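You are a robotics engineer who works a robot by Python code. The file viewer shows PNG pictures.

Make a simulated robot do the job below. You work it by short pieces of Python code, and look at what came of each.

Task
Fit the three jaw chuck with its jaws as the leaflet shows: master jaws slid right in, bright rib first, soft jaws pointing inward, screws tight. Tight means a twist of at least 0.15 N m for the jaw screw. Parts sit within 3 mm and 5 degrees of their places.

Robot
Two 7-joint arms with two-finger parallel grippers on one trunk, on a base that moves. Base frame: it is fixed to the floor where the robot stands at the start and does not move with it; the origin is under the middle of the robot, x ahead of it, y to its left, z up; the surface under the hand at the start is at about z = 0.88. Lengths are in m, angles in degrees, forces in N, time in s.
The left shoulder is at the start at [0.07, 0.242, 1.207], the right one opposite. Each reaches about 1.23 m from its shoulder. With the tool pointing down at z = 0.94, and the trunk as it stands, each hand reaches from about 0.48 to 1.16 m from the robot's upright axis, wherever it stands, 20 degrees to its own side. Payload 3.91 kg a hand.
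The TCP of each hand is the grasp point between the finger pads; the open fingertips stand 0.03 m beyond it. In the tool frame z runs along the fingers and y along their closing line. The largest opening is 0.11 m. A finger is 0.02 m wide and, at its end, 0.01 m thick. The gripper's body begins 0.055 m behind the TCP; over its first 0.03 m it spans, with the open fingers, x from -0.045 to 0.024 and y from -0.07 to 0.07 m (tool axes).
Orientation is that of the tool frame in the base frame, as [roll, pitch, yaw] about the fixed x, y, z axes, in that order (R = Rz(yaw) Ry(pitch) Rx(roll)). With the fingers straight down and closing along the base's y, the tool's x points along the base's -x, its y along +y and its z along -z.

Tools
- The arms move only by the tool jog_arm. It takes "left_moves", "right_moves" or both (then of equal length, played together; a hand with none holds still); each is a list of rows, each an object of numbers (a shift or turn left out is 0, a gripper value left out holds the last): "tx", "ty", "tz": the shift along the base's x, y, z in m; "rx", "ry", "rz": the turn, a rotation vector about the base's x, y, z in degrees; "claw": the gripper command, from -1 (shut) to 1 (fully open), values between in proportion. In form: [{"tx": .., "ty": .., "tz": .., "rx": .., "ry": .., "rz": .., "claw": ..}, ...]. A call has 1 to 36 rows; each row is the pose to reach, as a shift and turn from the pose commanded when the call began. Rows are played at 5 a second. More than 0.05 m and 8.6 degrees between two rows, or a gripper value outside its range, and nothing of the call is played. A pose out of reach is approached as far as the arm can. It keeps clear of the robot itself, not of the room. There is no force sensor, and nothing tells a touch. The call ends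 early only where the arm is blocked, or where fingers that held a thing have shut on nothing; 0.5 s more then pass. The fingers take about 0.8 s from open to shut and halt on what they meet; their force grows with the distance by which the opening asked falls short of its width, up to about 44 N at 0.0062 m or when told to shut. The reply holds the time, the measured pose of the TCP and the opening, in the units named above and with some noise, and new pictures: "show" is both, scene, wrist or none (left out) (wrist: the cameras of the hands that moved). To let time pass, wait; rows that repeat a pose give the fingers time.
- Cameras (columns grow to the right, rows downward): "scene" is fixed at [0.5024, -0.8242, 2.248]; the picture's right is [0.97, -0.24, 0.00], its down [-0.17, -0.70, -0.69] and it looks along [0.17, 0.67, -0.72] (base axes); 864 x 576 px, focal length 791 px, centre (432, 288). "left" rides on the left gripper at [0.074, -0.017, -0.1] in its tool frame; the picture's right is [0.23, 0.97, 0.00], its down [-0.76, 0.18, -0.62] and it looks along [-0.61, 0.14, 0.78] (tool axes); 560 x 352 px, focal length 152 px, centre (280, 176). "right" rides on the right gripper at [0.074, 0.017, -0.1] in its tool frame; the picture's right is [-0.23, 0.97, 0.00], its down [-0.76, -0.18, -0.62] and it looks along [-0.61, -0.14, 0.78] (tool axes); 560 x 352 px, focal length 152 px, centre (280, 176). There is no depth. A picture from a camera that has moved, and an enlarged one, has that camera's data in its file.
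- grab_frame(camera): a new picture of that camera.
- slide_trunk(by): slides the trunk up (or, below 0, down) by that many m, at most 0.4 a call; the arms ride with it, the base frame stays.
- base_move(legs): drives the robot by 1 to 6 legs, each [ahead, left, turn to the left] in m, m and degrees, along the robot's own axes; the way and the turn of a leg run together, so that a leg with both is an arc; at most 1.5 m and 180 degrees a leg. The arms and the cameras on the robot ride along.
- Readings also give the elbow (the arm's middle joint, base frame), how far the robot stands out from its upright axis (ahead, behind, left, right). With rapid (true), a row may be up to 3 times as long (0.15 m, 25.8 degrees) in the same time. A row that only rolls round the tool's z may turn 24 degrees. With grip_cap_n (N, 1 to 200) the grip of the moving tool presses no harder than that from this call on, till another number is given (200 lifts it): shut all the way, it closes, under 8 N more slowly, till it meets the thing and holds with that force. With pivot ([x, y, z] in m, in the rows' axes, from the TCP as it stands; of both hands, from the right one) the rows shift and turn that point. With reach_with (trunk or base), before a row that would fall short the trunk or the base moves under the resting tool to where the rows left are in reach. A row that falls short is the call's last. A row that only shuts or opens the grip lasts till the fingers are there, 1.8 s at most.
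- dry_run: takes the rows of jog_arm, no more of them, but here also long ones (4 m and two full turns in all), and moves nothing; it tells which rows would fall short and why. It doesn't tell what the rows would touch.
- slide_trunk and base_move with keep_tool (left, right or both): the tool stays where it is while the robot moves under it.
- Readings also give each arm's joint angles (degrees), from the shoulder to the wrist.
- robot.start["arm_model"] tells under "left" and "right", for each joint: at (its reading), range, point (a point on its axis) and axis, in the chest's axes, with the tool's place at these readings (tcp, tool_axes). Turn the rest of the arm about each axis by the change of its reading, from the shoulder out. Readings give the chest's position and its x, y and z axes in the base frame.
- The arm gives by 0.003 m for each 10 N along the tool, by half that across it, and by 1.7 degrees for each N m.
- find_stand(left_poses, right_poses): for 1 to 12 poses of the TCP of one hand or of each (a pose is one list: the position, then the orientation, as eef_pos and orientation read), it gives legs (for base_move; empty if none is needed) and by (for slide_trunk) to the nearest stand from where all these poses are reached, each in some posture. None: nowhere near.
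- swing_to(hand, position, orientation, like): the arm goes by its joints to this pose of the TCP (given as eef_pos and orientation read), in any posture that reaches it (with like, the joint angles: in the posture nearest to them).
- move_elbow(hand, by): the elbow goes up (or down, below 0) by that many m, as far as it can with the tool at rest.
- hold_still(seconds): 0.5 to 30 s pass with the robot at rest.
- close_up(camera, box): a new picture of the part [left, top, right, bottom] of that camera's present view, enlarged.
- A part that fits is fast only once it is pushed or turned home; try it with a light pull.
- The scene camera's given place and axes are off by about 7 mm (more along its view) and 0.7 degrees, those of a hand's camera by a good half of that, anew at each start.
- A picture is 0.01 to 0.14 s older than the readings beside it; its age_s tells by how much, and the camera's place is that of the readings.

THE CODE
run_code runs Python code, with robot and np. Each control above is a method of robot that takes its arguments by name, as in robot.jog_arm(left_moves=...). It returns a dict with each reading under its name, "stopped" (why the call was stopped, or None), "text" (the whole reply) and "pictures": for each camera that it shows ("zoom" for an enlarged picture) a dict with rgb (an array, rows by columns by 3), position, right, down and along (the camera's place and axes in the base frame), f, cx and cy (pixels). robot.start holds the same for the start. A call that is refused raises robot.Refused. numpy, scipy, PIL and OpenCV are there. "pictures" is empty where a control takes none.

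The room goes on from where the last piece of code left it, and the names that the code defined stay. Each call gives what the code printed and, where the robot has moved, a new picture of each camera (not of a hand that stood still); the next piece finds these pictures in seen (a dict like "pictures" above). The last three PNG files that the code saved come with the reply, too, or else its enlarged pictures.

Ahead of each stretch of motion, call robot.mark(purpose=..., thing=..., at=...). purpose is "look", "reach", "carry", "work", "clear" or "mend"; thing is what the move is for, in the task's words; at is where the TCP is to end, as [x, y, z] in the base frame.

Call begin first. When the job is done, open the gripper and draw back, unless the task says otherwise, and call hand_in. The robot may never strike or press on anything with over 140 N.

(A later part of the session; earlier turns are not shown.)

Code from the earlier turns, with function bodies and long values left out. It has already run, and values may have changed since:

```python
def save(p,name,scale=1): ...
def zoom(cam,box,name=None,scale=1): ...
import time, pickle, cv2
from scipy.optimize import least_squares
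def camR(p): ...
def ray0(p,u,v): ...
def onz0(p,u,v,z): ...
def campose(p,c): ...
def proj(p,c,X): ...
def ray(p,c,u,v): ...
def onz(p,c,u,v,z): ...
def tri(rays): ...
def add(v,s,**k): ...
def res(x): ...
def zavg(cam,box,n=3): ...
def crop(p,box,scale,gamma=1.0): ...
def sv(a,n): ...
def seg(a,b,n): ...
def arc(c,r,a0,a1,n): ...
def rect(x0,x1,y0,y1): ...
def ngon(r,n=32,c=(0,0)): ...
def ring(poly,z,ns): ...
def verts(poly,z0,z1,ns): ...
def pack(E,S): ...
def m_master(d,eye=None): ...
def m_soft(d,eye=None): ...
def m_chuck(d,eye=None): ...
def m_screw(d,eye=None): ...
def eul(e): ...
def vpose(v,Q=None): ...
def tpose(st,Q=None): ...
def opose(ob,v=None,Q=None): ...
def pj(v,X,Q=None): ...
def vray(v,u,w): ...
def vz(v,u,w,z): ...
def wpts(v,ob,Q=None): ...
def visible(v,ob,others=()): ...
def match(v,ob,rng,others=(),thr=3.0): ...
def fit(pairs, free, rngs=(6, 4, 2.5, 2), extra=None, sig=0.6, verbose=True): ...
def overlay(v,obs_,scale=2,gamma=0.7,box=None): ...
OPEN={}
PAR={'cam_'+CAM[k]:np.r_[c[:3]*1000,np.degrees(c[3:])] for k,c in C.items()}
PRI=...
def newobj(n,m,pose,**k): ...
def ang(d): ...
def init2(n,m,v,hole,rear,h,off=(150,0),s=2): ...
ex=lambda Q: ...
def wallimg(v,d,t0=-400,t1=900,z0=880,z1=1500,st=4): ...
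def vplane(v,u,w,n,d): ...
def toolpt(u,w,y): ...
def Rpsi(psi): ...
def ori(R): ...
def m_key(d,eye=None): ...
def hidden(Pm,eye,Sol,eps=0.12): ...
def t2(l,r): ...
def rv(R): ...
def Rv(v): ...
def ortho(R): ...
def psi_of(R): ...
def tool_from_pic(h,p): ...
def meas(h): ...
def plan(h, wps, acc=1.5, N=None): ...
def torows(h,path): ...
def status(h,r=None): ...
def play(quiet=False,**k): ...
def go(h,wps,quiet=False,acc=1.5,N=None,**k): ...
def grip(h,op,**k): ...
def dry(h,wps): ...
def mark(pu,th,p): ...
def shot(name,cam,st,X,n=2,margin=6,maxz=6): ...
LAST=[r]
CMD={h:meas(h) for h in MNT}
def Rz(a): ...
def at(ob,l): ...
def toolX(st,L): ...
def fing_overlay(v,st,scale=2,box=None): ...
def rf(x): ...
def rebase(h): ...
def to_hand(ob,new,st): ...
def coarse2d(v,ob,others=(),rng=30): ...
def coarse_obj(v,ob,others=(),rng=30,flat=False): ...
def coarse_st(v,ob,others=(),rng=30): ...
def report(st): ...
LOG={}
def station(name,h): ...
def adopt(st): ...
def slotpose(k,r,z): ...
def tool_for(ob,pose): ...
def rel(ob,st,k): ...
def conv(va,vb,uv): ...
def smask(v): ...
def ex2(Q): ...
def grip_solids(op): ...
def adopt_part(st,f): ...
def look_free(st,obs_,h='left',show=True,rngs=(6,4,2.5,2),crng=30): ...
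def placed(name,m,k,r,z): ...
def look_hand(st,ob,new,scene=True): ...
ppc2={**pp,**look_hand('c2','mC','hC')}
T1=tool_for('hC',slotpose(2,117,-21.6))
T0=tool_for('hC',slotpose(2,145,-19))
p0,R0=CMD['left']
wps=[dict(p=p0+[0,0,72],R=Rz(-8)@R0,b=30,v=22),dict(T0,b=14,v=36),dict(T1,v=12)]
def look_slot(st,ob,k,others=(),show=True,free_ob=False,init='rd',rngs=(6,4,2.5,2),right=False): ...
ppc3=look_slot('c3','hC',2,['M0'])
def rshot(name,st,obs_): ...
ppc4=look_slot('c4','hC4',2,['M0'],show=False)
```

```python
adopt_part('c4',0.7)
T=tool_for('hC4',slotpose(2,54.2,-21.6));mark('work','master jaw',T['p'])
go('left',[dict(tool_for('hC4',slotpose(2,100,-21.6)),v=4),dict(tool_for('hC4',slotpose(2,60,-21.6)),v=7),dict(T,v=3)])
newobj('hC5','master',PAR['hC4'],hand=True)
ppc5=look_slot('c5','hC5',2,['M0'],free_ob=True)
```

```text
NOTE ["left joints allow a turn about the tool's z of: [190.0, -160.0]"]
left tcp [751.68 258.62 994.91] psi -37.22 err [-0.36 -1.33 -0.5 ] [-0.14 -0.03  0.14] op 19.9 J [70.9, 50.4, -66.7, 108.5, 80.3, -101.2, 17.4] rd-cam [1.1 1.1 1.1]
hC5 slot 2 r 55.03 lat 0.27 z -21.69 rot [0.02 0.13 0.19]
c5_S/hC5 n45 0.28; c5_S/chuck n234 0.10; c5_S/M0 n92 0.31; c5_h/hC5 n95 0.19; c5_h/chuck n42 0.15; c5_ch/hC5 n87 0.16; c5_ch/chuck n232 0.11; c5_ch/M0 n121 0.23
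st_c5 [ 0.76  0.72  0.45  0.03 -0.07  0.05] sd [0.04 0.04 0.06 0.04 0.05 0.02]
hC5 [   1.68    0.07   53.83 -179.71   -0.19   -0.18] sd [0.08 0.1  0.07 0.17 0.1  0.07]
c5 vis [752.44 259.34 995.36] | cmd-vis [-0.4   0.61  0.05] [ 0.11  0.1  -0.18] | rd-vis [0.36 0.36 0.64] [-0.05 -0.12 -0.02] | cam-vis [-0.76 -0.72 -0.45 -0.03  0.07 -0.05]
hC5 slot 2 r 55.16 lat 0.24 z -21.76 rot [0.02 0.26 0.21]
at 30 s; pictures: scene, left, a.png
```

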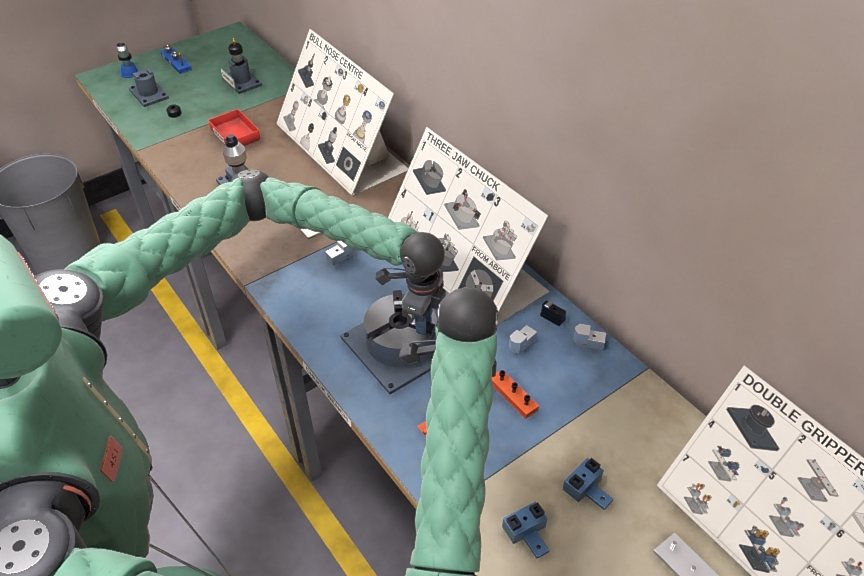

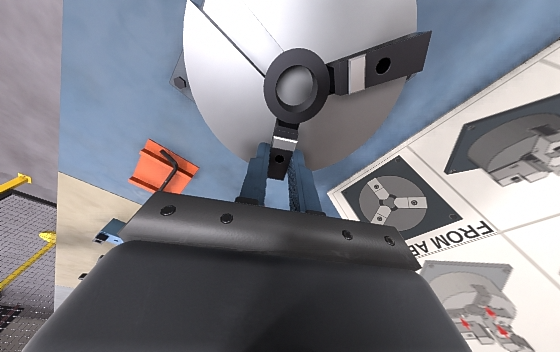

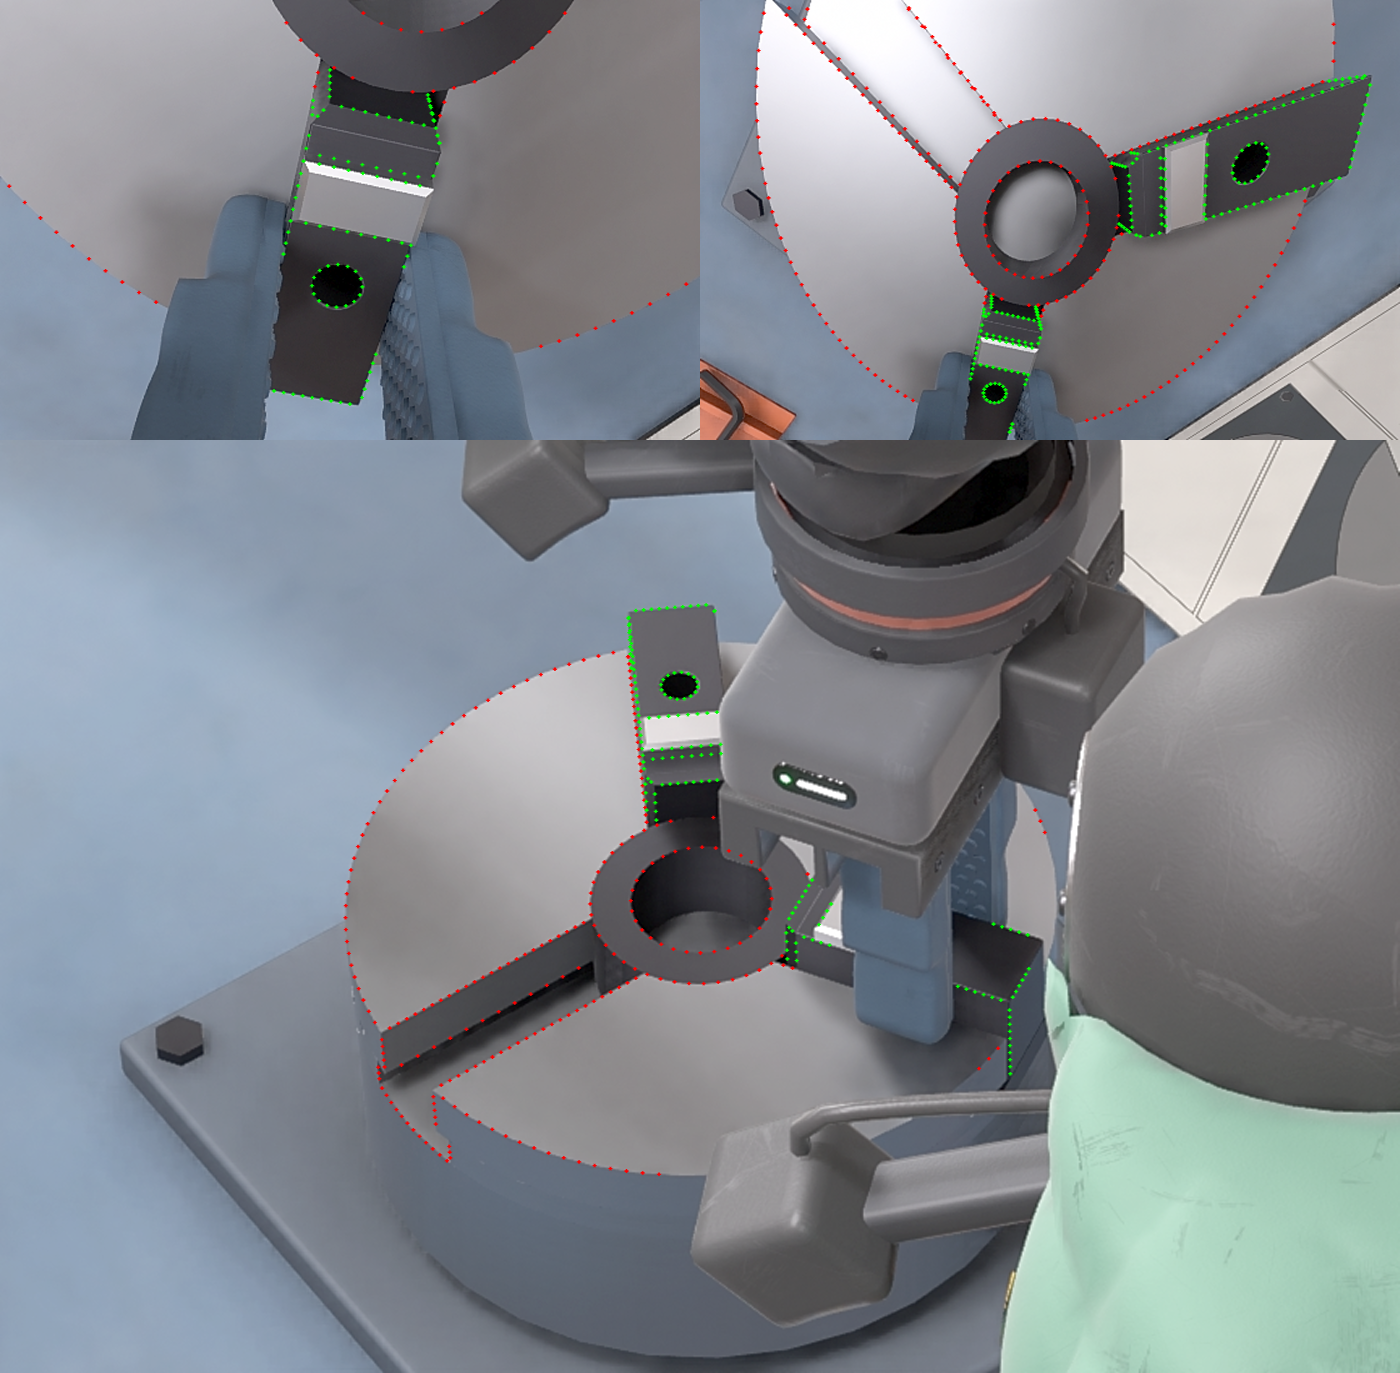

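```python
placed('M2','master',2,55.15,-21.85)
zt=PAR['table'][0]
TR=tri([vray('R_wall',984/2,607/2),vray('S_leaf',670,275)]);BR=vz('R_wall',482/2,122/2,zt+2);BL=vz('S_leaf',192,323,zt+2);TL=vz('S_leaf',322,20,TR[2]);SR=vz('S_leaf',676,493,zt+2)
e1=vz('S_B',150+715/2,0,zt);e2=vz('S_B',800,499/2,zt);e0=vz('S_full0',243,22,zt);an=np.radians(ang(e2-e0)+90);nw=np.array([np.cos(an),np.sin(an),0]);tw=np.array([-nw[1],nw[0],0])
WALL=e1@nw+11;print('wall',WALL,TR@nw,TR@tw,TR[2],BR@nw,BR@tw,[ (k,round(PAR[k][:3]@nw),round(PAR[k][:3]@tw)) for k in('mB','sC','sB')])
for s_ in LOG: 
    if LOG[s_]['h']=='left': print(s_,LOG[s_]['r']['left_elbow'],LOG[s_]['r']['chest position'],LOG[s_]['r']['left_joint angles'])
lib8=r'''
def fk(h,q,r=None):
    r=r or LAST[0];m=robot.start['arm_model'][h];R=np.eye(3);t=np.zeros(3);pts=[]
    for i in range(7):
        p=np.array(m['point'][i]);pts.append(R@p+t);Ri=Rv(np.array(m['axis'][i])*(q[i]-m['at'][i]));t=t+R@(p-Ri@p);R=R@Ri
    A=ortho(np.array(r['chest axes']).T);c=np.array(r['chest position'])
    return (c+A@(R@m['tcp']+t))*1000,A@R@np.array(m['tool_axes']).T,(c+np.array(pts)@A.T)*1000
def ik(h,p,R,q0,w3=1.):
    m=robot.start['arm_model'][h];q0=np.array(q0,float)
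    def f(q):
        t,Rr,_=fk(h,q);return np.r_[t-p,rv(Rr@R.T)*5,(q-q0)*0.002,(q[2]-q0[2])*0.05*w3]
    return least_squares(f,q0).x
def boxpts(x,y,z,n=4): return np.array(np.meshgrid(np.linspace(*x,n),np.linspace(*y,n),np.linspace(*z,n))).reshape(3,-1).T
def hull(h,p,R,op,q):
    s=-1 if h=='left' else 1;o=op/2
    G={'fing':(np.vstack([boxpts((-11,11),(o,o+14),(-50,30)),boxpts((-11,11),(-o-14,-o),(-50,30))]),0),'body':(boxpts((-26,26),(-57,57),(-115,-55),7),0),'box':(boxpts((-46,0),(-18,18),(-100,-55)),0),'cam':(np.array([[84,19*s,-111.]]),21),'camarm':(np.array([[x,x*.23*s,-120.] for x in(40,55,70)]),14),'ring':(np.array([[0,0,-130.],[0,0,-160]]),37),'ball':(np.array([[0,0,-190.]]),42)}
    G={k:(p+a@R.T,np.full(len(a),float(r))) for k,(a,r) in G.items()};J=fk(h,q)[2];u=np.linspace(0,1,40)
    G['fore']=(J[5]+(J[3]-J[5])*u[:,None],np.interp(u,[0,.4,1],[34,41,45]));G['upper']=(J[3]+(J[1]-J[3])*u[:,None],np.full(40,52.));return G
def d_leaf(X):
    a=(BL-BR);La=np.linalg.norm(a);a/=La;b=TR-BR;b-=a*(b@a);Lb=np.linalg.norm(b);b/=Lb;d=X-BR
    return np.linalg.norm(d-np.clip(d@a,0,La)[:,None]*a-np.clip(d@b,0,Lb)[:,None]*b,axis=1)-3
def check(h,path,q=None):
    q=q if q is not None else LAST[0][h+'_joint angles'];best={}
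    for i,(p,R,op) in enumerate(path):
        q=ik(h,p,R,q)
        for k,(X,r) in hull(h,p,R,max(op,20),q).items():
            for e,d in(('wall',WALL-X@nw),('leaf',d_leaf(X))):
                v=(d-r).min()
                if v<best.get((k,e),(45,))[0]: best[(k,e)]=(round(v),i)
    print(len(path),best,np.round(q));return q
'''
open('lib8.py','w').write(lib8);exec(lib8)
def grasp_pose(ob,x,ztip,flip,lean):
    Ro=eul(PAR[ob][3:]);R=Ro@Rv([0,-lean,0])@Rpsi(180 if flip else 0);return at(ob,[x,0,ztip])-30*R[:,2],R
for x,lean in((-2,0),(-14,0),(-14,4),(-10,6),(-14,8)):
    g,Rg=grasp_pose('mB',x,24.7,False,lean);print(x,lean);check('left',[(g+[0,0,z],Rg,36) for z in(70,50,35,20,0)],q=[77,20,-67,40,67,-95,150])
for x,lean in((24,0),(5,0),(10,-5),(10,-10)):
    g,Rg=grasp_pose('sC',x,14,True,lean);print('sC',x,lean);check('left',[(g+[0,0,z],Rg,46) for z in(70,50,35,20,0)],q=[77,20,-67,40,67,-95,0])
```

```text
wall 1177.3102372773112 1103.8480398431434 -77.62147376412516 1143.7595158464214 956.2716719939336 -83.31883467006958 [('mB', 1097, -145), ('sC', 1116, -254), ('sB', 994, -159)]
a2 [0.2094, 0.764, 1.1473] [0.0102, 0.0025, 1.2053] [61.8, 77.5, -66.6, 114.3, 82.6, -88.3, 39.5]
a3 [0.3179, 0.7194, 1.1311] [0.0117, 0.0027, 1.2071] [70.2, 65.1, -66.9, 109.7, 83.6, -96.9, -54.9]
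a4 [0.331, 0.7136, 1.1306] [0.0114, 0.0029, 1.2071] [70.5, 63.8, -67.1, 109.7, 83.3, -98.0, -53.7]
a5 [0.3532, 0.6989, 1.12] [0.0119, 0.0023, 1.207] [70.3, 60.6, -66.9, 112.3, 82.9, -98.7, -48.2]
c1 [0.5983, 0.3393, 1.122] [0.0138, -0.0013, 1.2073] [79.2, 13.8, -67.4, 48.5, 68.6, -96.9, 73.5]
c2 [0.5926, 0.3365, 1.1031] [0.0138, -0.0012, 1.2073] [77.3, 13.3, -67.5, 47.1, 67.4, -95.1, 72.6]
c3 [0.4687, 0.5937, 1.1008] [0.012, 0.0011, 1.2053] [73.0, 44.2, -68.1, 101.0, 79.1, -101.5, 16.1]
c4 [0.4607, 0.6031, 1.1002] [0.0117, 0.0013, 1.2053] [72.6, 45.0, -67.9, 102.3, 79.3, -101.5, 16.5]
c5 [0.4268, 0.6399, 1.0997] [0.0122, 0.0011, 1.2053] [70.9, 50.4, -66.7, 108.5, 80.3, -101.2, 17.4]
-2 0
5 {('body', 'wall'): (18, 0), ('body', 'leaf'): (39, 0), ('box', 'leaf'): (21, 0), ('cam', 'wall'): (20, 0), ('camarm', 'wall'): (33, 0), ('ring', 'wall'): (43, 0), ('ring', 'leaf'): (29, 2), ('ball', 'wall'): (38, 0), ('ball', 'leaf'): (24, 4), ('fore', 'leaf'): (11, 4)} [ 78.  20. -67.  40.  68. -93. 144.]
-14 0
5 {('fing', 'wall'): (43, 0), ('body', 'wall'): (16, 4), ('box', 'leaf'): (33, 0), ('cam', 'wall'): (17, 0), ('camarm', 'wall'): (30, 0), ('ring', 'wall'): (40, 0), ('ring', 'leaf'): (41, 2), ('ball', 'wall'): (35, 0), ('fore', 'wall'): (43, 0), ('fore', 'leaf'): (19, 4), ('ball', 'leaf'): (36, 4)} [ 79.  19. -67.  37.  68. -93. 143.]
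-14 4
5 {('fing', 'wall'): (42, 0), ('body', 'wall'): (13, 0), ('box', 'leaf'): (42, 0), ('cam', 'wall'): (15, 4), ('camarm', 'wall'): (28, 4), ('ring', 'wall'): (37, 4), ('ball', 'wall'): (31, 0), ('fore', 'wall'): (39, 0), ('fore', 'leaf'): (30, 4)} [ 79.  16. -67.  33.  65. -95. 141.]
-10 6
5 {('fing', 'wall'): (42, 0), ('body', 'wall'): (13, 4), ('box', 'leaf'): (42, 0), ('cam', 'wall'): (15, 4), ('camarm', 'wall'): (28, 4), ('ring', 'wall'): (36, 0), ('ball', 'wall'): (30, 0), ('fore', 'wall'): (38, 0), ('fore', 'leaf'): (33, 4)} [ 79.  15. -67.  32.  64. -96. 141.]
-14 8
5 {('fing', 'wall'): (41, 4), ('body', 'wall'): (11, 4), ('cam', 'wall'): (13, 4), ('camarm', 'wall'): (25, 0), ('ring', 'wall'): (34, 4), ('ball', 'wall'): (28, 4), ('fore', 'wall'): (36, 4), ('fore', 'leaf'): (42, 4)} [ 80.  13. -67.  28.  62. -97. 139.]
sC 24 0
5 {('fing', 'wall'): (41, 4), ('body', 'wall'): (16, 4), ('box', 'wall'): (33, 0), ('ring', 'wall'): (39, 0), ('ball', 'wall'): (34, 0), ('fore', 'wall'): (42, 0)} [ 82.   5. -67.  16.  67. -88. -18.]
sC 5 0
5 {('fing', 'wall'): (29, 4), ('body', 'wall'): (4, 4), ('box', 'wall'): (21, 0), ('ring', 'wall'): (27, 0), ('ball', 'wall'): (22, 0), ('fore', 'wall'): (40, 0)} [ 84.   1. -67.   8.  67. -85. -22.]
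sC 10 -5
5 {('fing', 'wall'): (32, 4), ('body', 'wall'): (12, 4), ('box', 'wall'): (29, 0), ('ring', 'wall'): (39, 0), ('ball', 'wall'): (38, 4)} [ 81.   8. -67.  21.  68. -84. -16.]
sC 10 -10
5 {('fing', 'wall'): (32, 0), ('body', 'wall'): (17, 4), ('box', 'wall'): (34, 0)} [ 79.  13. -67.  33.  69. -81. -11.]
at 30 s; pictures: none, as the robot has not moved
```

```python
adopt('c5');p0,R0=CMD['left']
g,Rg=grasp_pose('mB',-10,24.9,False,2)
def NT(n,t,z): return n*nw+t*tw+np.array([0,0,z])
wps=[dict(p=p0+[0,0,22],v=15,b=8,op=34),dict(p=p0+[22,-14,52],R=Rz(16)@R0,op=40,b=20,v=25),dict(p=NT(1000,-195,1025),R=Rz(-8)@Rg,b=30),dict(p=g+[0,0,62]-10*nw-6*tw,R=Rg,b=15,v=22),dict(p=g+[0,0,28]-2*nw,R=Rg,v=14)]
check('left',plan('left',wps));print(dry('left',wps+[dict(p=g)]))
```

```text
30 {('body', 'wall'): (17, 29), ('box', 'leaf'): (38, 29), ('cam', 'wall'): (19, 29), ('camarm', 'wall'): (32, 29), ('ball', 'wall'): (36, 29), ('fore', 'leaf'): (31, 29), ('fing', 'wall'): (44, 29), ('ring', 'wall'): (41, 29), ('ring', 'leaf'): (43, 29), ('ball', 'leaf'): (40, 29), ('fore', 'wall'): (44, 29)} [ 80.  19. -67.  38.  67. -96. 143.]
every row is in reach
at 30 s; pictures: scene
```

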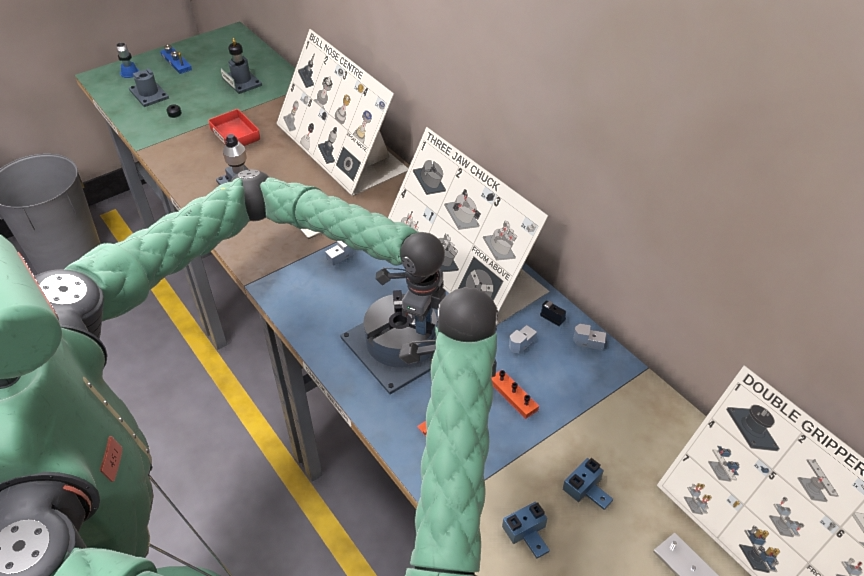

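```python
mark('clear','master jaw',p0+[0,0,50]);grip('left',34,quiet=True)
mark('reach','master jaw',g);go('left',wps)
ppb1=look_free('b1',['mB','sC','sB'])
print(LAST[0]['left_elbow'])
shot('b1_S','scene','b1',[g+[0,0,260],g-[0,0,60]]);sv(overlay('b1_S',[],1.5),'b.png')
```

```text
NOTE ["left joints allow a turn about the tool's z of: [190.0, -160.0]"]
NOTE ["left joints allow a turn about the tool's z of: [310.0, -30.0]"]
left tcp [1070.31  279.2   963.06] psi 126.42 err [-2.73  1.24  0.6 ] [-0.13  0.13 -0.35] op 38.7 J [80.4, 21.5, -69.2, 43.5, 70.2, -96.1, 145.8] rd-cam [ 0.6 -1.4 -0.1]
b1_mB/mB n201 0.24; b1_sC/sC n139 0.31; b1_sB/sB n209 0.24
st_b1 [ 1.45 -0.23 -0.36 -0.12  0.06 -0.06] sd [0.02 0.04 0.04 0.03 0.02 0.01]
b1 vis [1071.77  278.98  962.7 ] | cmd-vis [ 1.28 -1.02 -0.24] [ 0.25 -0.19  0.41] | rd-vis [-0.87 -1.18  0.3 ] [-0.03 -0.15 -0.05] | cam-vis [-1.45  0.23  0.36  0.12 -0.06  0.06]
[0.583, 0.4098, 1.1344]
at 38 s; pictures: scene, left, a.png, b.png
```

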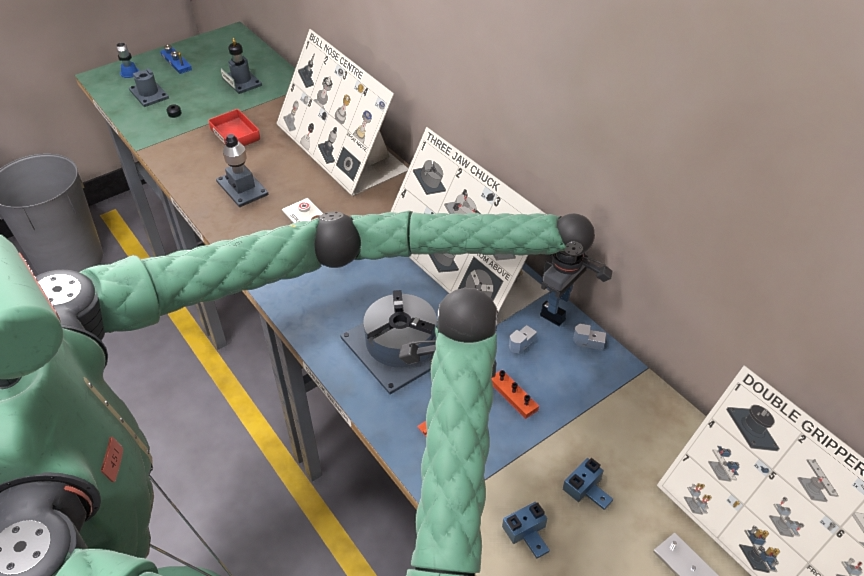

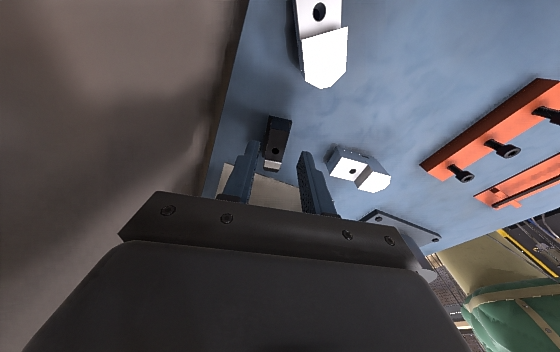

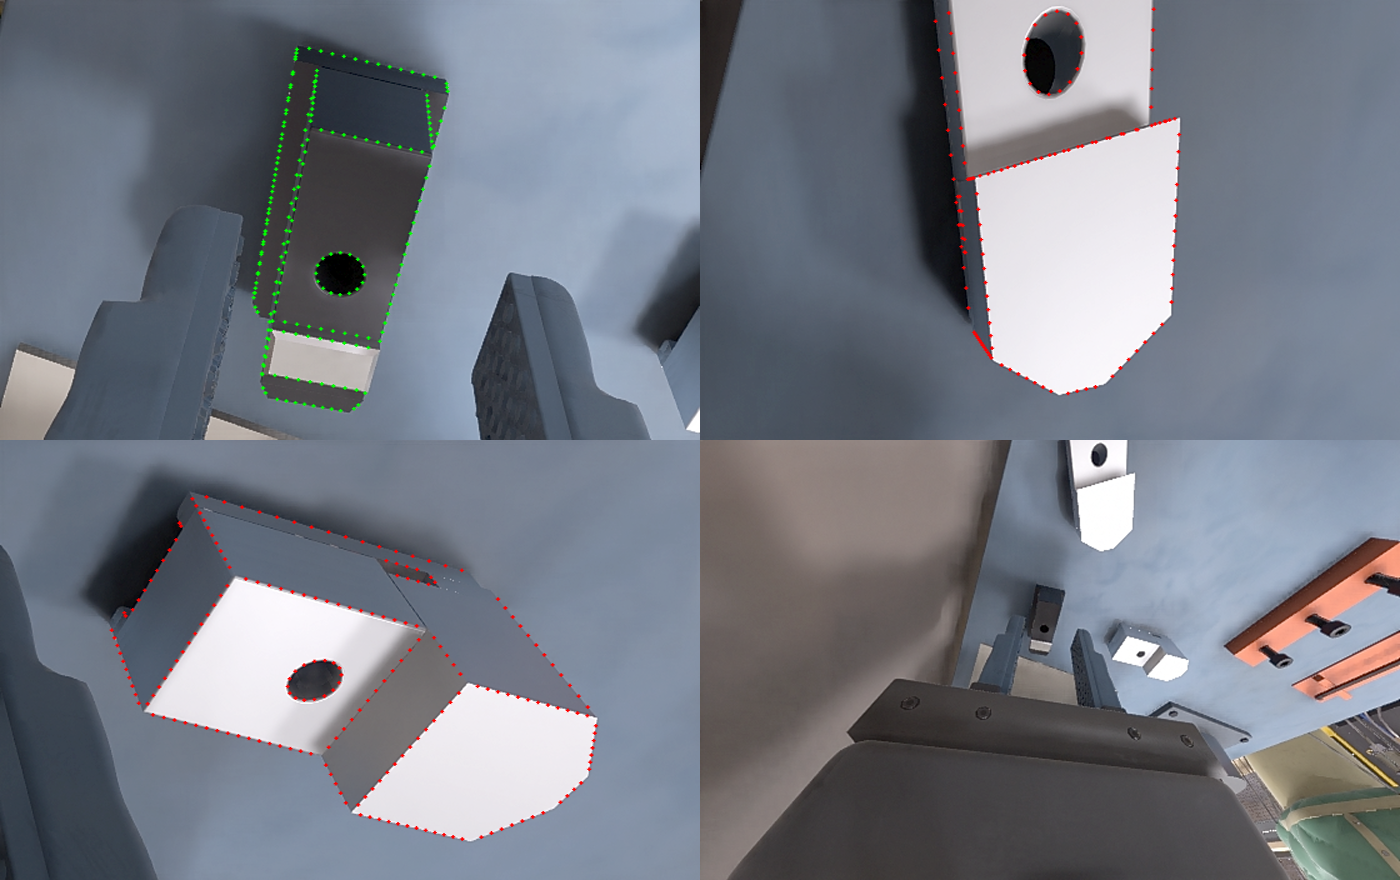

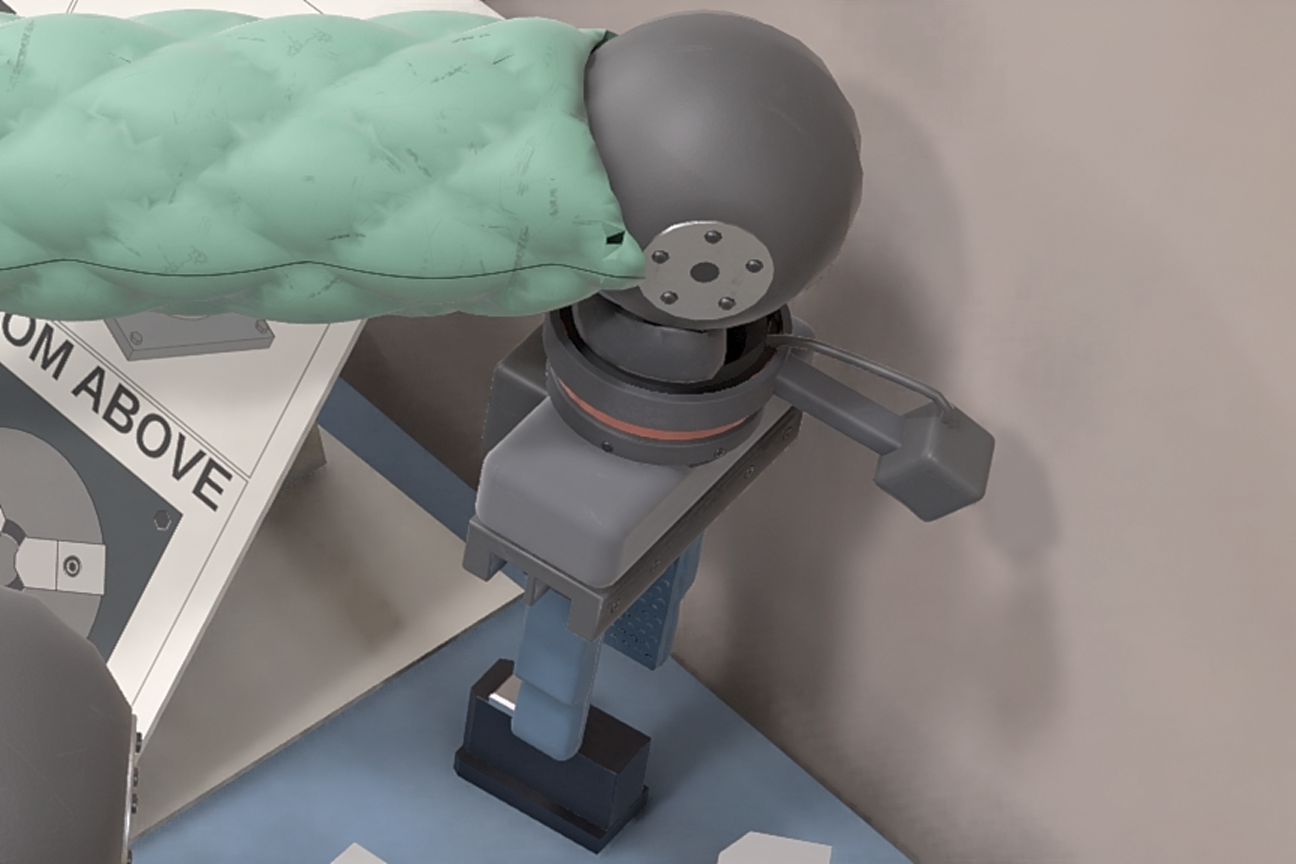

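```python
fit({'b1_mB':['mB'],'S_B':['mB']},{'mB':[0,1,5]},rngs=(2,))
adopt('b1');g,Rg=grasp_pose('mB',-10,25.0,False,2)
go('left',[dict(p=g,R=Rg,op=32,v=14)],quiet=True);grip('left',0)
pp=look_free('b2',['sB','sC'],show=False);ppb2={**pp,**look_hand('b2','mB','hB')}
assert 18<OPEN['b2']<21 and PAR['hB'][2]>52.5
adopt('b2')
T1=tool_for('hB',slotpose(1,117,-21.6));T0=tool_for('hB',slotpose(1,146,-19));p0,R0=CMD['left']
wps=[dict(p=p0+[0,0,12]-2*nw,v=12,b=5),dict(p=p0+[0,0,72]-22*nw-10*tw,b=25,v=22),dict(p=NT(980,-175,1010),R=Rz(-15)@R0,b=30),dict(p=NT(690,-150,1006),R=Rz(25)@T0['R'],b=60),dict(p=NT(612,-55,1001),R=Rz(5)@T0['R'],b=25,v=32),dict(T0,b=14,v=22),dict(T1,v=12)]
check('left',plan('left',wps));print(dry('left',wps))
print([round(np.hypot(*(p-PAR['chuck'][:3])[:2])) for p,R,o in plan('left',wps)])
```

```text
n 392 med px 0.26
mB [1068.3   287.6   879.58    0.      0.    126.64] sd [0.02 0.02 0.05]
NOTE ["left joints allow a turn about the tool's z of: [310.0, -30.0]"]
NOTE ["left joints allow a turn about the tool's z of: [310.0, -30.0]"]
left tcp [1074.4   279.57  934.76] psi 126.68 err [-0.49  0.84  0.2 ] [ 0.3  -0.05  0.03] op 19.7 J [79.0, 20.5, -69.2, 41.7, 68.9, -94.2, 145.2] rd-cam [ 0.3 -2.1 -1.8]
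b2_sB/sB n209 0.21; b2_sC/sC n134 0.22
st_b2 [ 1.08 -0.95 -0.93 -0.07 -0.05 -0.11] sd [0.02 0.02 0.06 0.04 0.03 0.01]
b2 vis [1075.48  278.62  933.83] | cmd-vis [-0.59  0.12  0.73] [-0.23  0.1   0.08] | rd-vis [-0.78 -1.12 -0.83] [ 0.03 -0.08  0.13] | cam-vis [-1.08  0.95  0.93  0.07  0.05  0.11]
as it lay [  -9.48    0.63   54.64 -179.78   -2.12  179.92]
b2_h/hB n130 0.36; b2_S/hB n153 0.23
hB [  -9.16    0.51   54.43 -179.22   -2.05  179.41] sd [0.05 0.04 0.05 0.09 0.08 0.09]
24 {('body', 'wall'): (16, 0), ('box', 'leaf'): (38, 3), ('cam', 'wall'): (18, 0), ('camarm', 'wall'): (31, 0), ('ring', 'wall'): (40, 0), ('ball', 'wall'): (35, 0), ('ball', 'leaf'): (40, 0), ('fore', 'wall'): (43, 0), ('fore', 'leaf'): (23, 0)} [ 70.  60. -69. 130.  82. -98.  90.]
every row is in reach
[368, 365, 361, 355, 336, 303, 271, 243, 217, 194, 175, 161, 156, 156, 156, 155, 154, 157, 160, 158, 154, 143, 132, 128]
at 40 s; pictures: scene, left, b.png
```

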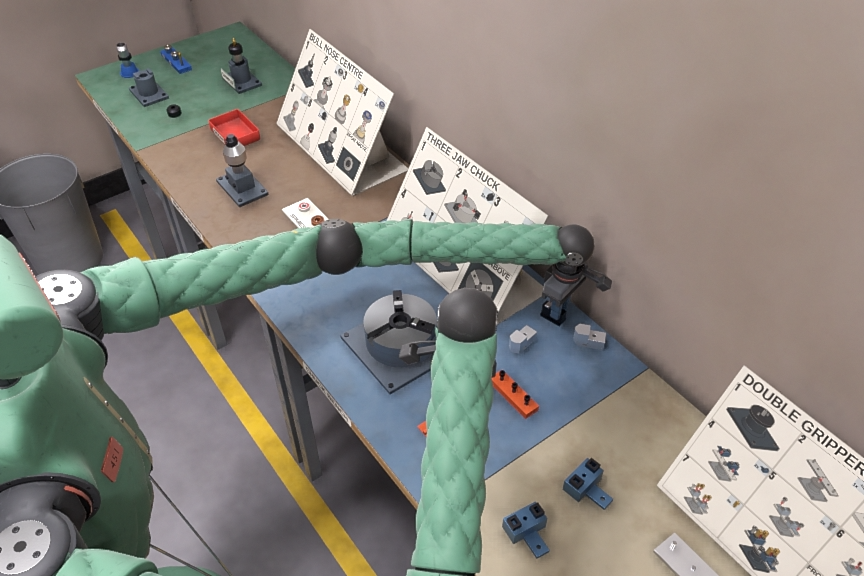

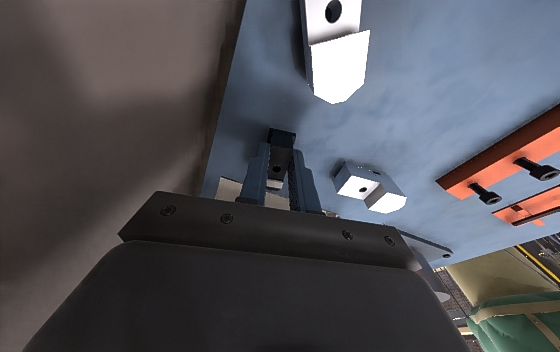

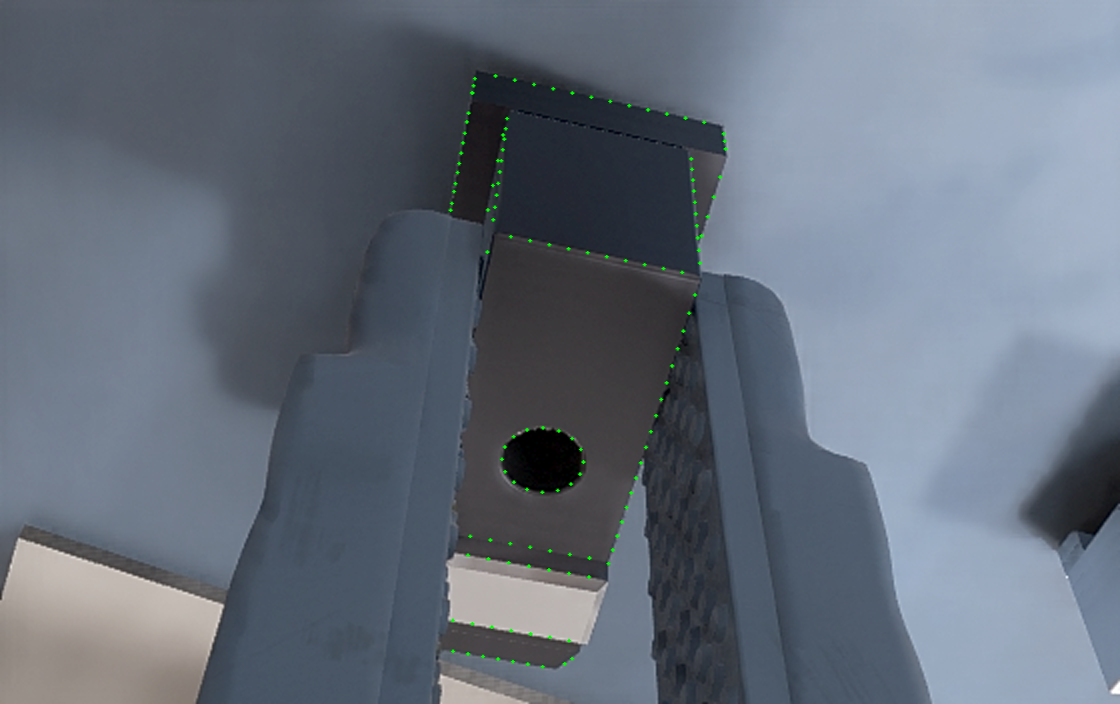

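```python
mark('carry','master jaw',tool_for('hB',slotpose(1,55,-21.6))['p'])
go('left',wps)
newobj('hB3','master',PAR['hB'],hand=True)
ppb3=look_slot('b3','hB3',1,['M0','M2'],free_ob=True)
```

```text
NOTE ["left joints allow a turn about the tool's z of: [260.0, -80.0]"]
left tcp [588.94 243.82 996.97] psi 22.64 err [-0.41 -0.97  1.21] [-0.16  0.18  0.4 ] op 19.7 J [70.3, 59.4, -69.2, 130.9, 82.5, -98.2, 91.4] rd-cam [ 0.2  0.2 -1.6]
hB3 slot 1 r 117.48 lat -0.78 z -21.54 rot [-0.18  0.3   0.26]
b3_S/hB3 n154 0.14; b3_S/chuck n262 0.14; b3_S/M0 n126 0.31; b3_S/M2 n110 0.72; b3_h/hB3 n126 0.19; b3_h/chuck n14 0.08; b3_ch/hB3 n45 0.23; b3_ch/chuck n30 0.06
st_b3 [ 0.43  0.13 -1.09 -0.03 -0.03 -0.08] sd [0.07 0.11 0.14 0.07 0.07 0.06]
hB3 [  -9.02    0.28   54.18 -179.55   -2.27  179.81] sd [0.07 0.04 0.08 0.07 0.07 0.07]
b3 vis [589.36 243.95 995.88] | cmd-vis [-0.02  0.84 -0.12] [ 0.19 -0.15 -0.32] | rd-vis [-0.26  0.05 -0.48] [-0.03  0.04 -0.06] | cam-vis [-0.43 -0.13  1.09  0.03  0.03  0.08]
hB3 slot 1 r 117.65 lat -1.06 z -21.26 rot [-0.44  0.43 -0.08]
at 46 s; pictures: scene, left, a.png
```

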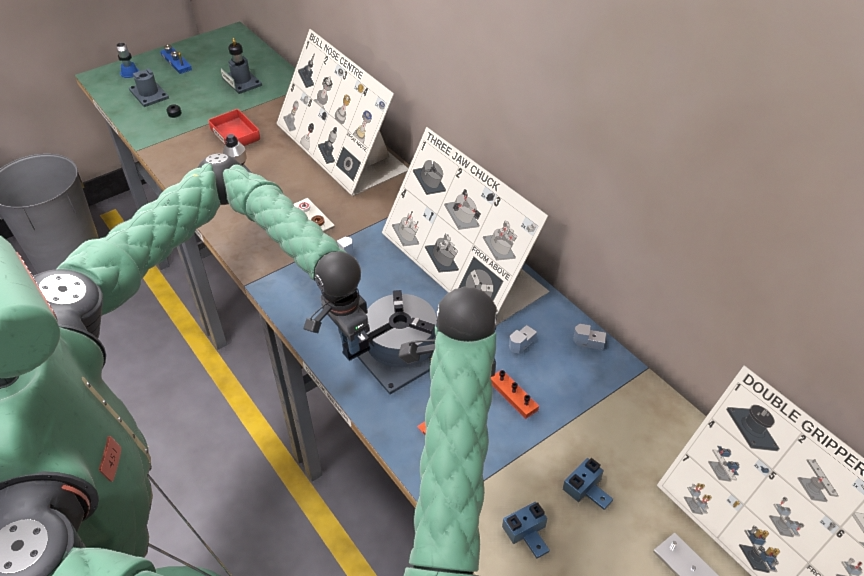

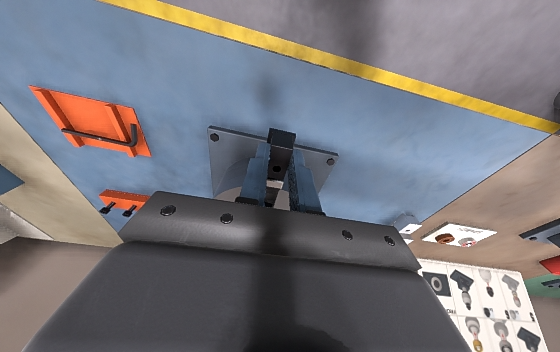

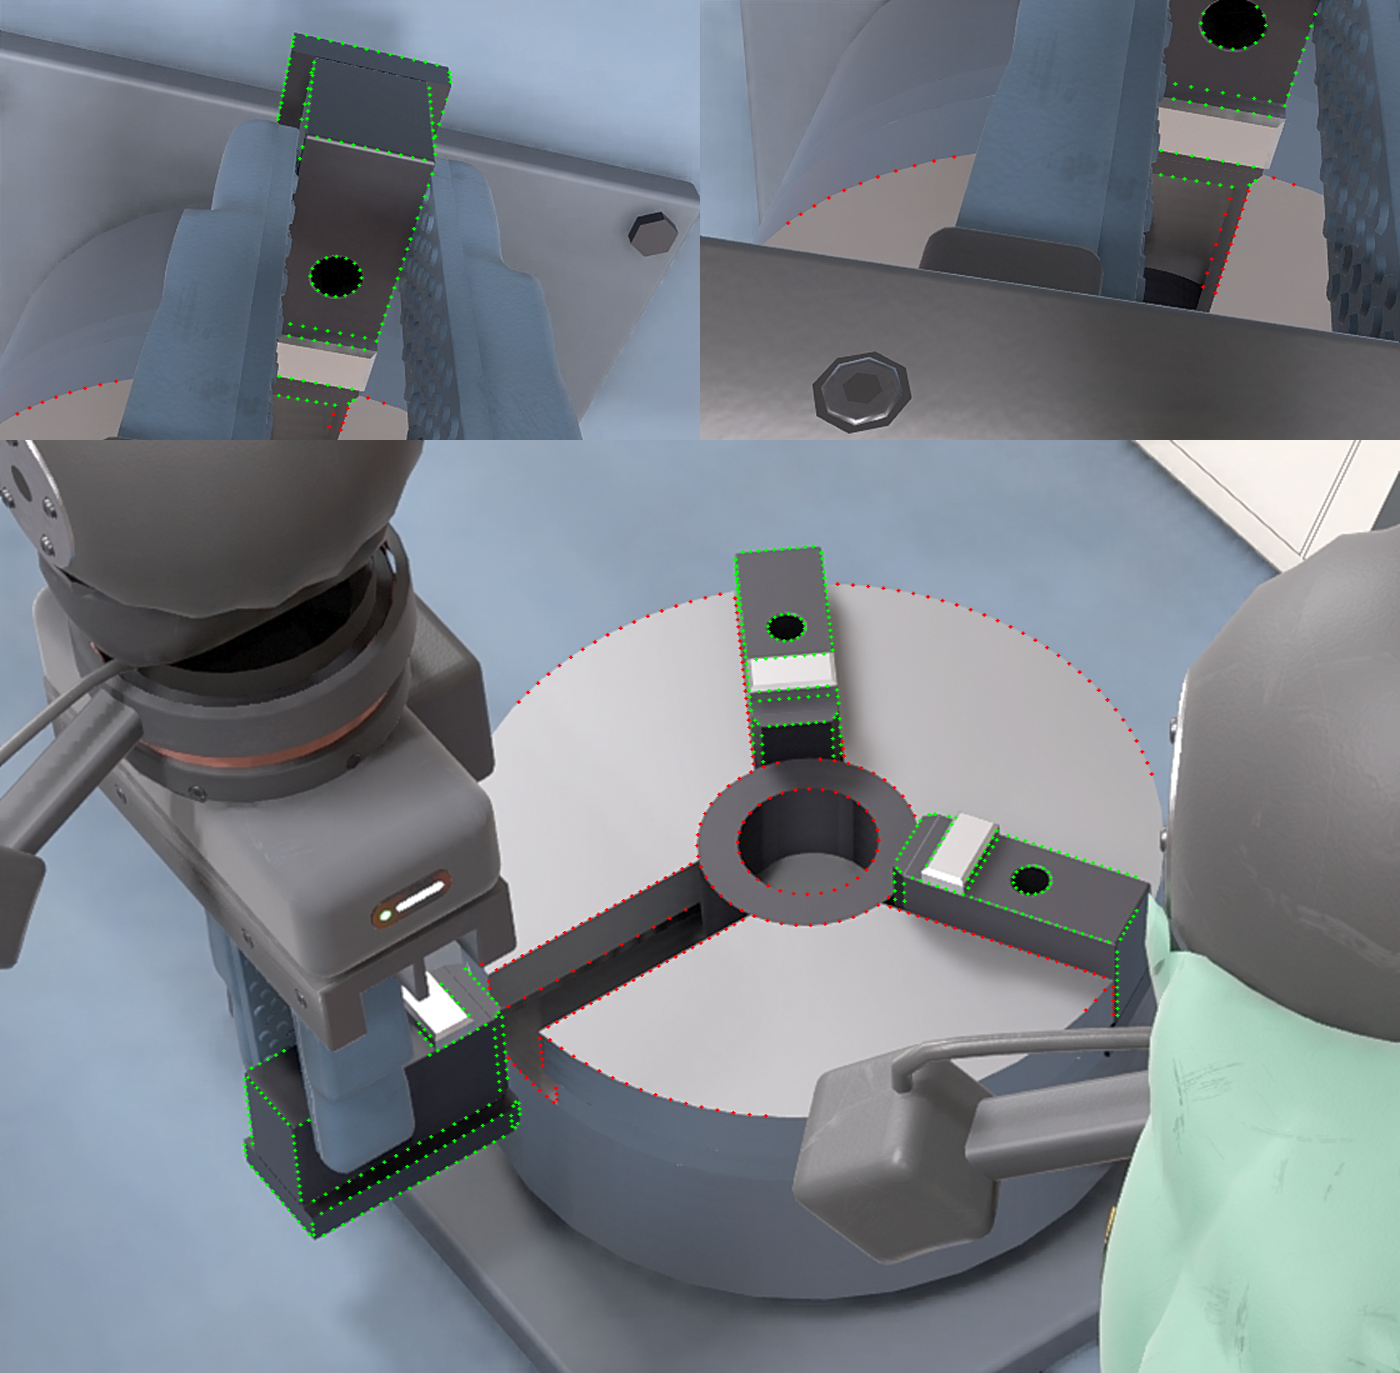

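```python
fit({'b3_S':['hB3','chuck','M0','M2']},{'M2':[0,1,5]},rngs=(3,2));rel('M2',None,2)
adopt_part('b3',0.9)
go('left',[dict(tool_for('hB3',slotpose(1,113.5,-21.5)),v=3,b=1),dict(tool_for('hB3',slotpose(1,106.5,-21.5)),v=3)])
newobj('hB4','master',PAR['hB3'],hand=True)
ppb4=look_slot('b4','hB4',1,['M0','M2'],free_ob=True)
r_=np.hypot(*(opose('hB4','b4')[0]-PAR['chuck'][:3])[:2])
if r_<107.6:
    adopt_part('b4',0.7)
    T=tool_for('hB4',slotpose(1,54.2,-21.6));mark('work','master jaw',T['p'])
    go('left',[dict(tool_for('hB4',slotpose(1,100,-21.6)),v=4),dict(tool_for('hB4',slotpose(1,60,-21.6)),v=7),dict(T,v=3)])
    newobj('hB5','master',PAR['hB4'],hand=True)
    ppb5=look_slot('b5','hB5',1,['M0','M2'],free_ob=True)
```

```text
n 623 med px 0.17
M2 [751.24 260.43 941.44   0.     0.   143.01] sd [0.04 0.04 0.14]
M2 slot 2 r 55.15 lat 0.41 z -21.85 rot [0.   0.   0.22]
NOTE ["left joints allow a turn about the tool's z of: [260.0, -80.0]"]
left tcp [598.18 248.76 995.51] psi 22.65 err [-0.84  0.07 -0.05] [-0.07  0.28  0.04] op 19.7 J [70.4, 59.4, -69.2, 129.7, 82.3, -98.5, 90.3] rd-cam [0.4 0.2 0.5]
hB4 slot 1 r 106.97 lat 0.12 z -21.50 rot [-0.01  0.31 -0.03]
b4_S/hB4 n144 0.15; b4_S/chuck n217 0.16; b4_S/M0 n125 0.27; b4_S/M2 n109 0.21; b4_h/hB4 n129 0.19; b4_h/chuck n15 0.05; b4_ch/hB4 n52 0.21; b4_ch/chuck n32 0.07
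st_b4 [ 0.61 -0.03  0.11 -0.04 -0.02 -0.06] sd [0.07 0.12 0.14 0.07 0.08 0.06]
hB4 [  -9.      0.27   54.17 -179.6    -2.29  179.86] sd [0.06 0.04 0.08 0.08 0.07 0.07]
b4 vis [598.79 248.73 995.62] | cmd-vis [ 0.23 -0.04 -0.05] [ 0.11 -0.26  0.03] | rd-vis [-0.19  0.27  0.38] [-0.09  0.07  0.  ] | cam-vis [-0.61  0.03 -0.11  0.04  0.02  0.06]
hB4 slot 1 r 106.98 lat 0.10 z -21.49 rot [-0.05  0.29 -0.07]
NOTE ["left joints allow a turn about the tool's z of: [250.0, -90.0]"]
left tcp [646.15 269.89 995.29] psi 22.54 err [-1.12  0.97 -0.16] [-0.09  0.05 -0.13] op 19.7 J [71.2, 58.9, -69.5, 123.7, 81.7, -97.9, 84.7] rd-cam [ 0.8 -1.8 -0.3]
hB5 slot 1 r 55.09 lat 0.28 z -21.64 rot [-0.06  0.01 -0.14]
b5_S/hB5 n82 0.26; b5_S/chuck n148 0.18; b5_S/M0 n104 0.24; b5_S/M2 n109 0.21; b5_h/hB5 n107 0.23; b5_h/chuck n57 0.13; b5_ch/hB5 n111 0.23; b5_ch/chuck n102 0.11; b5_ch/M0 n3 0.08
st_b5 [ 0.15 -0.98  0.21  0.01 -0.03 -0.03] sd [0.03 0.04 0.07 0.05 0.06 0.03]
hB5 [  -9.06    0.24   54.3  -179.64   -2.33  179.73] sd [0.05 0.06 0.07 0.1  0.06 0.08]
b5 vis [646.29 268.91 995.5 ] | cmd-vis [ 0.97  0.   -0.05] [ 0.08 -0.02  0.16] | rd-vis [ 0.61 -0.81 -0.5 ] [-0.05  0.02 -0.01] | cam-vis [-0.15  0.98 -0.21 -0.01  0.03  0.03]
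hB5 slot 1 r 55.08 lat 0.25 z -21.69 rot [-0.11  0.1  -0.02]
at 50 s; pictures: scene, left, a.png
```

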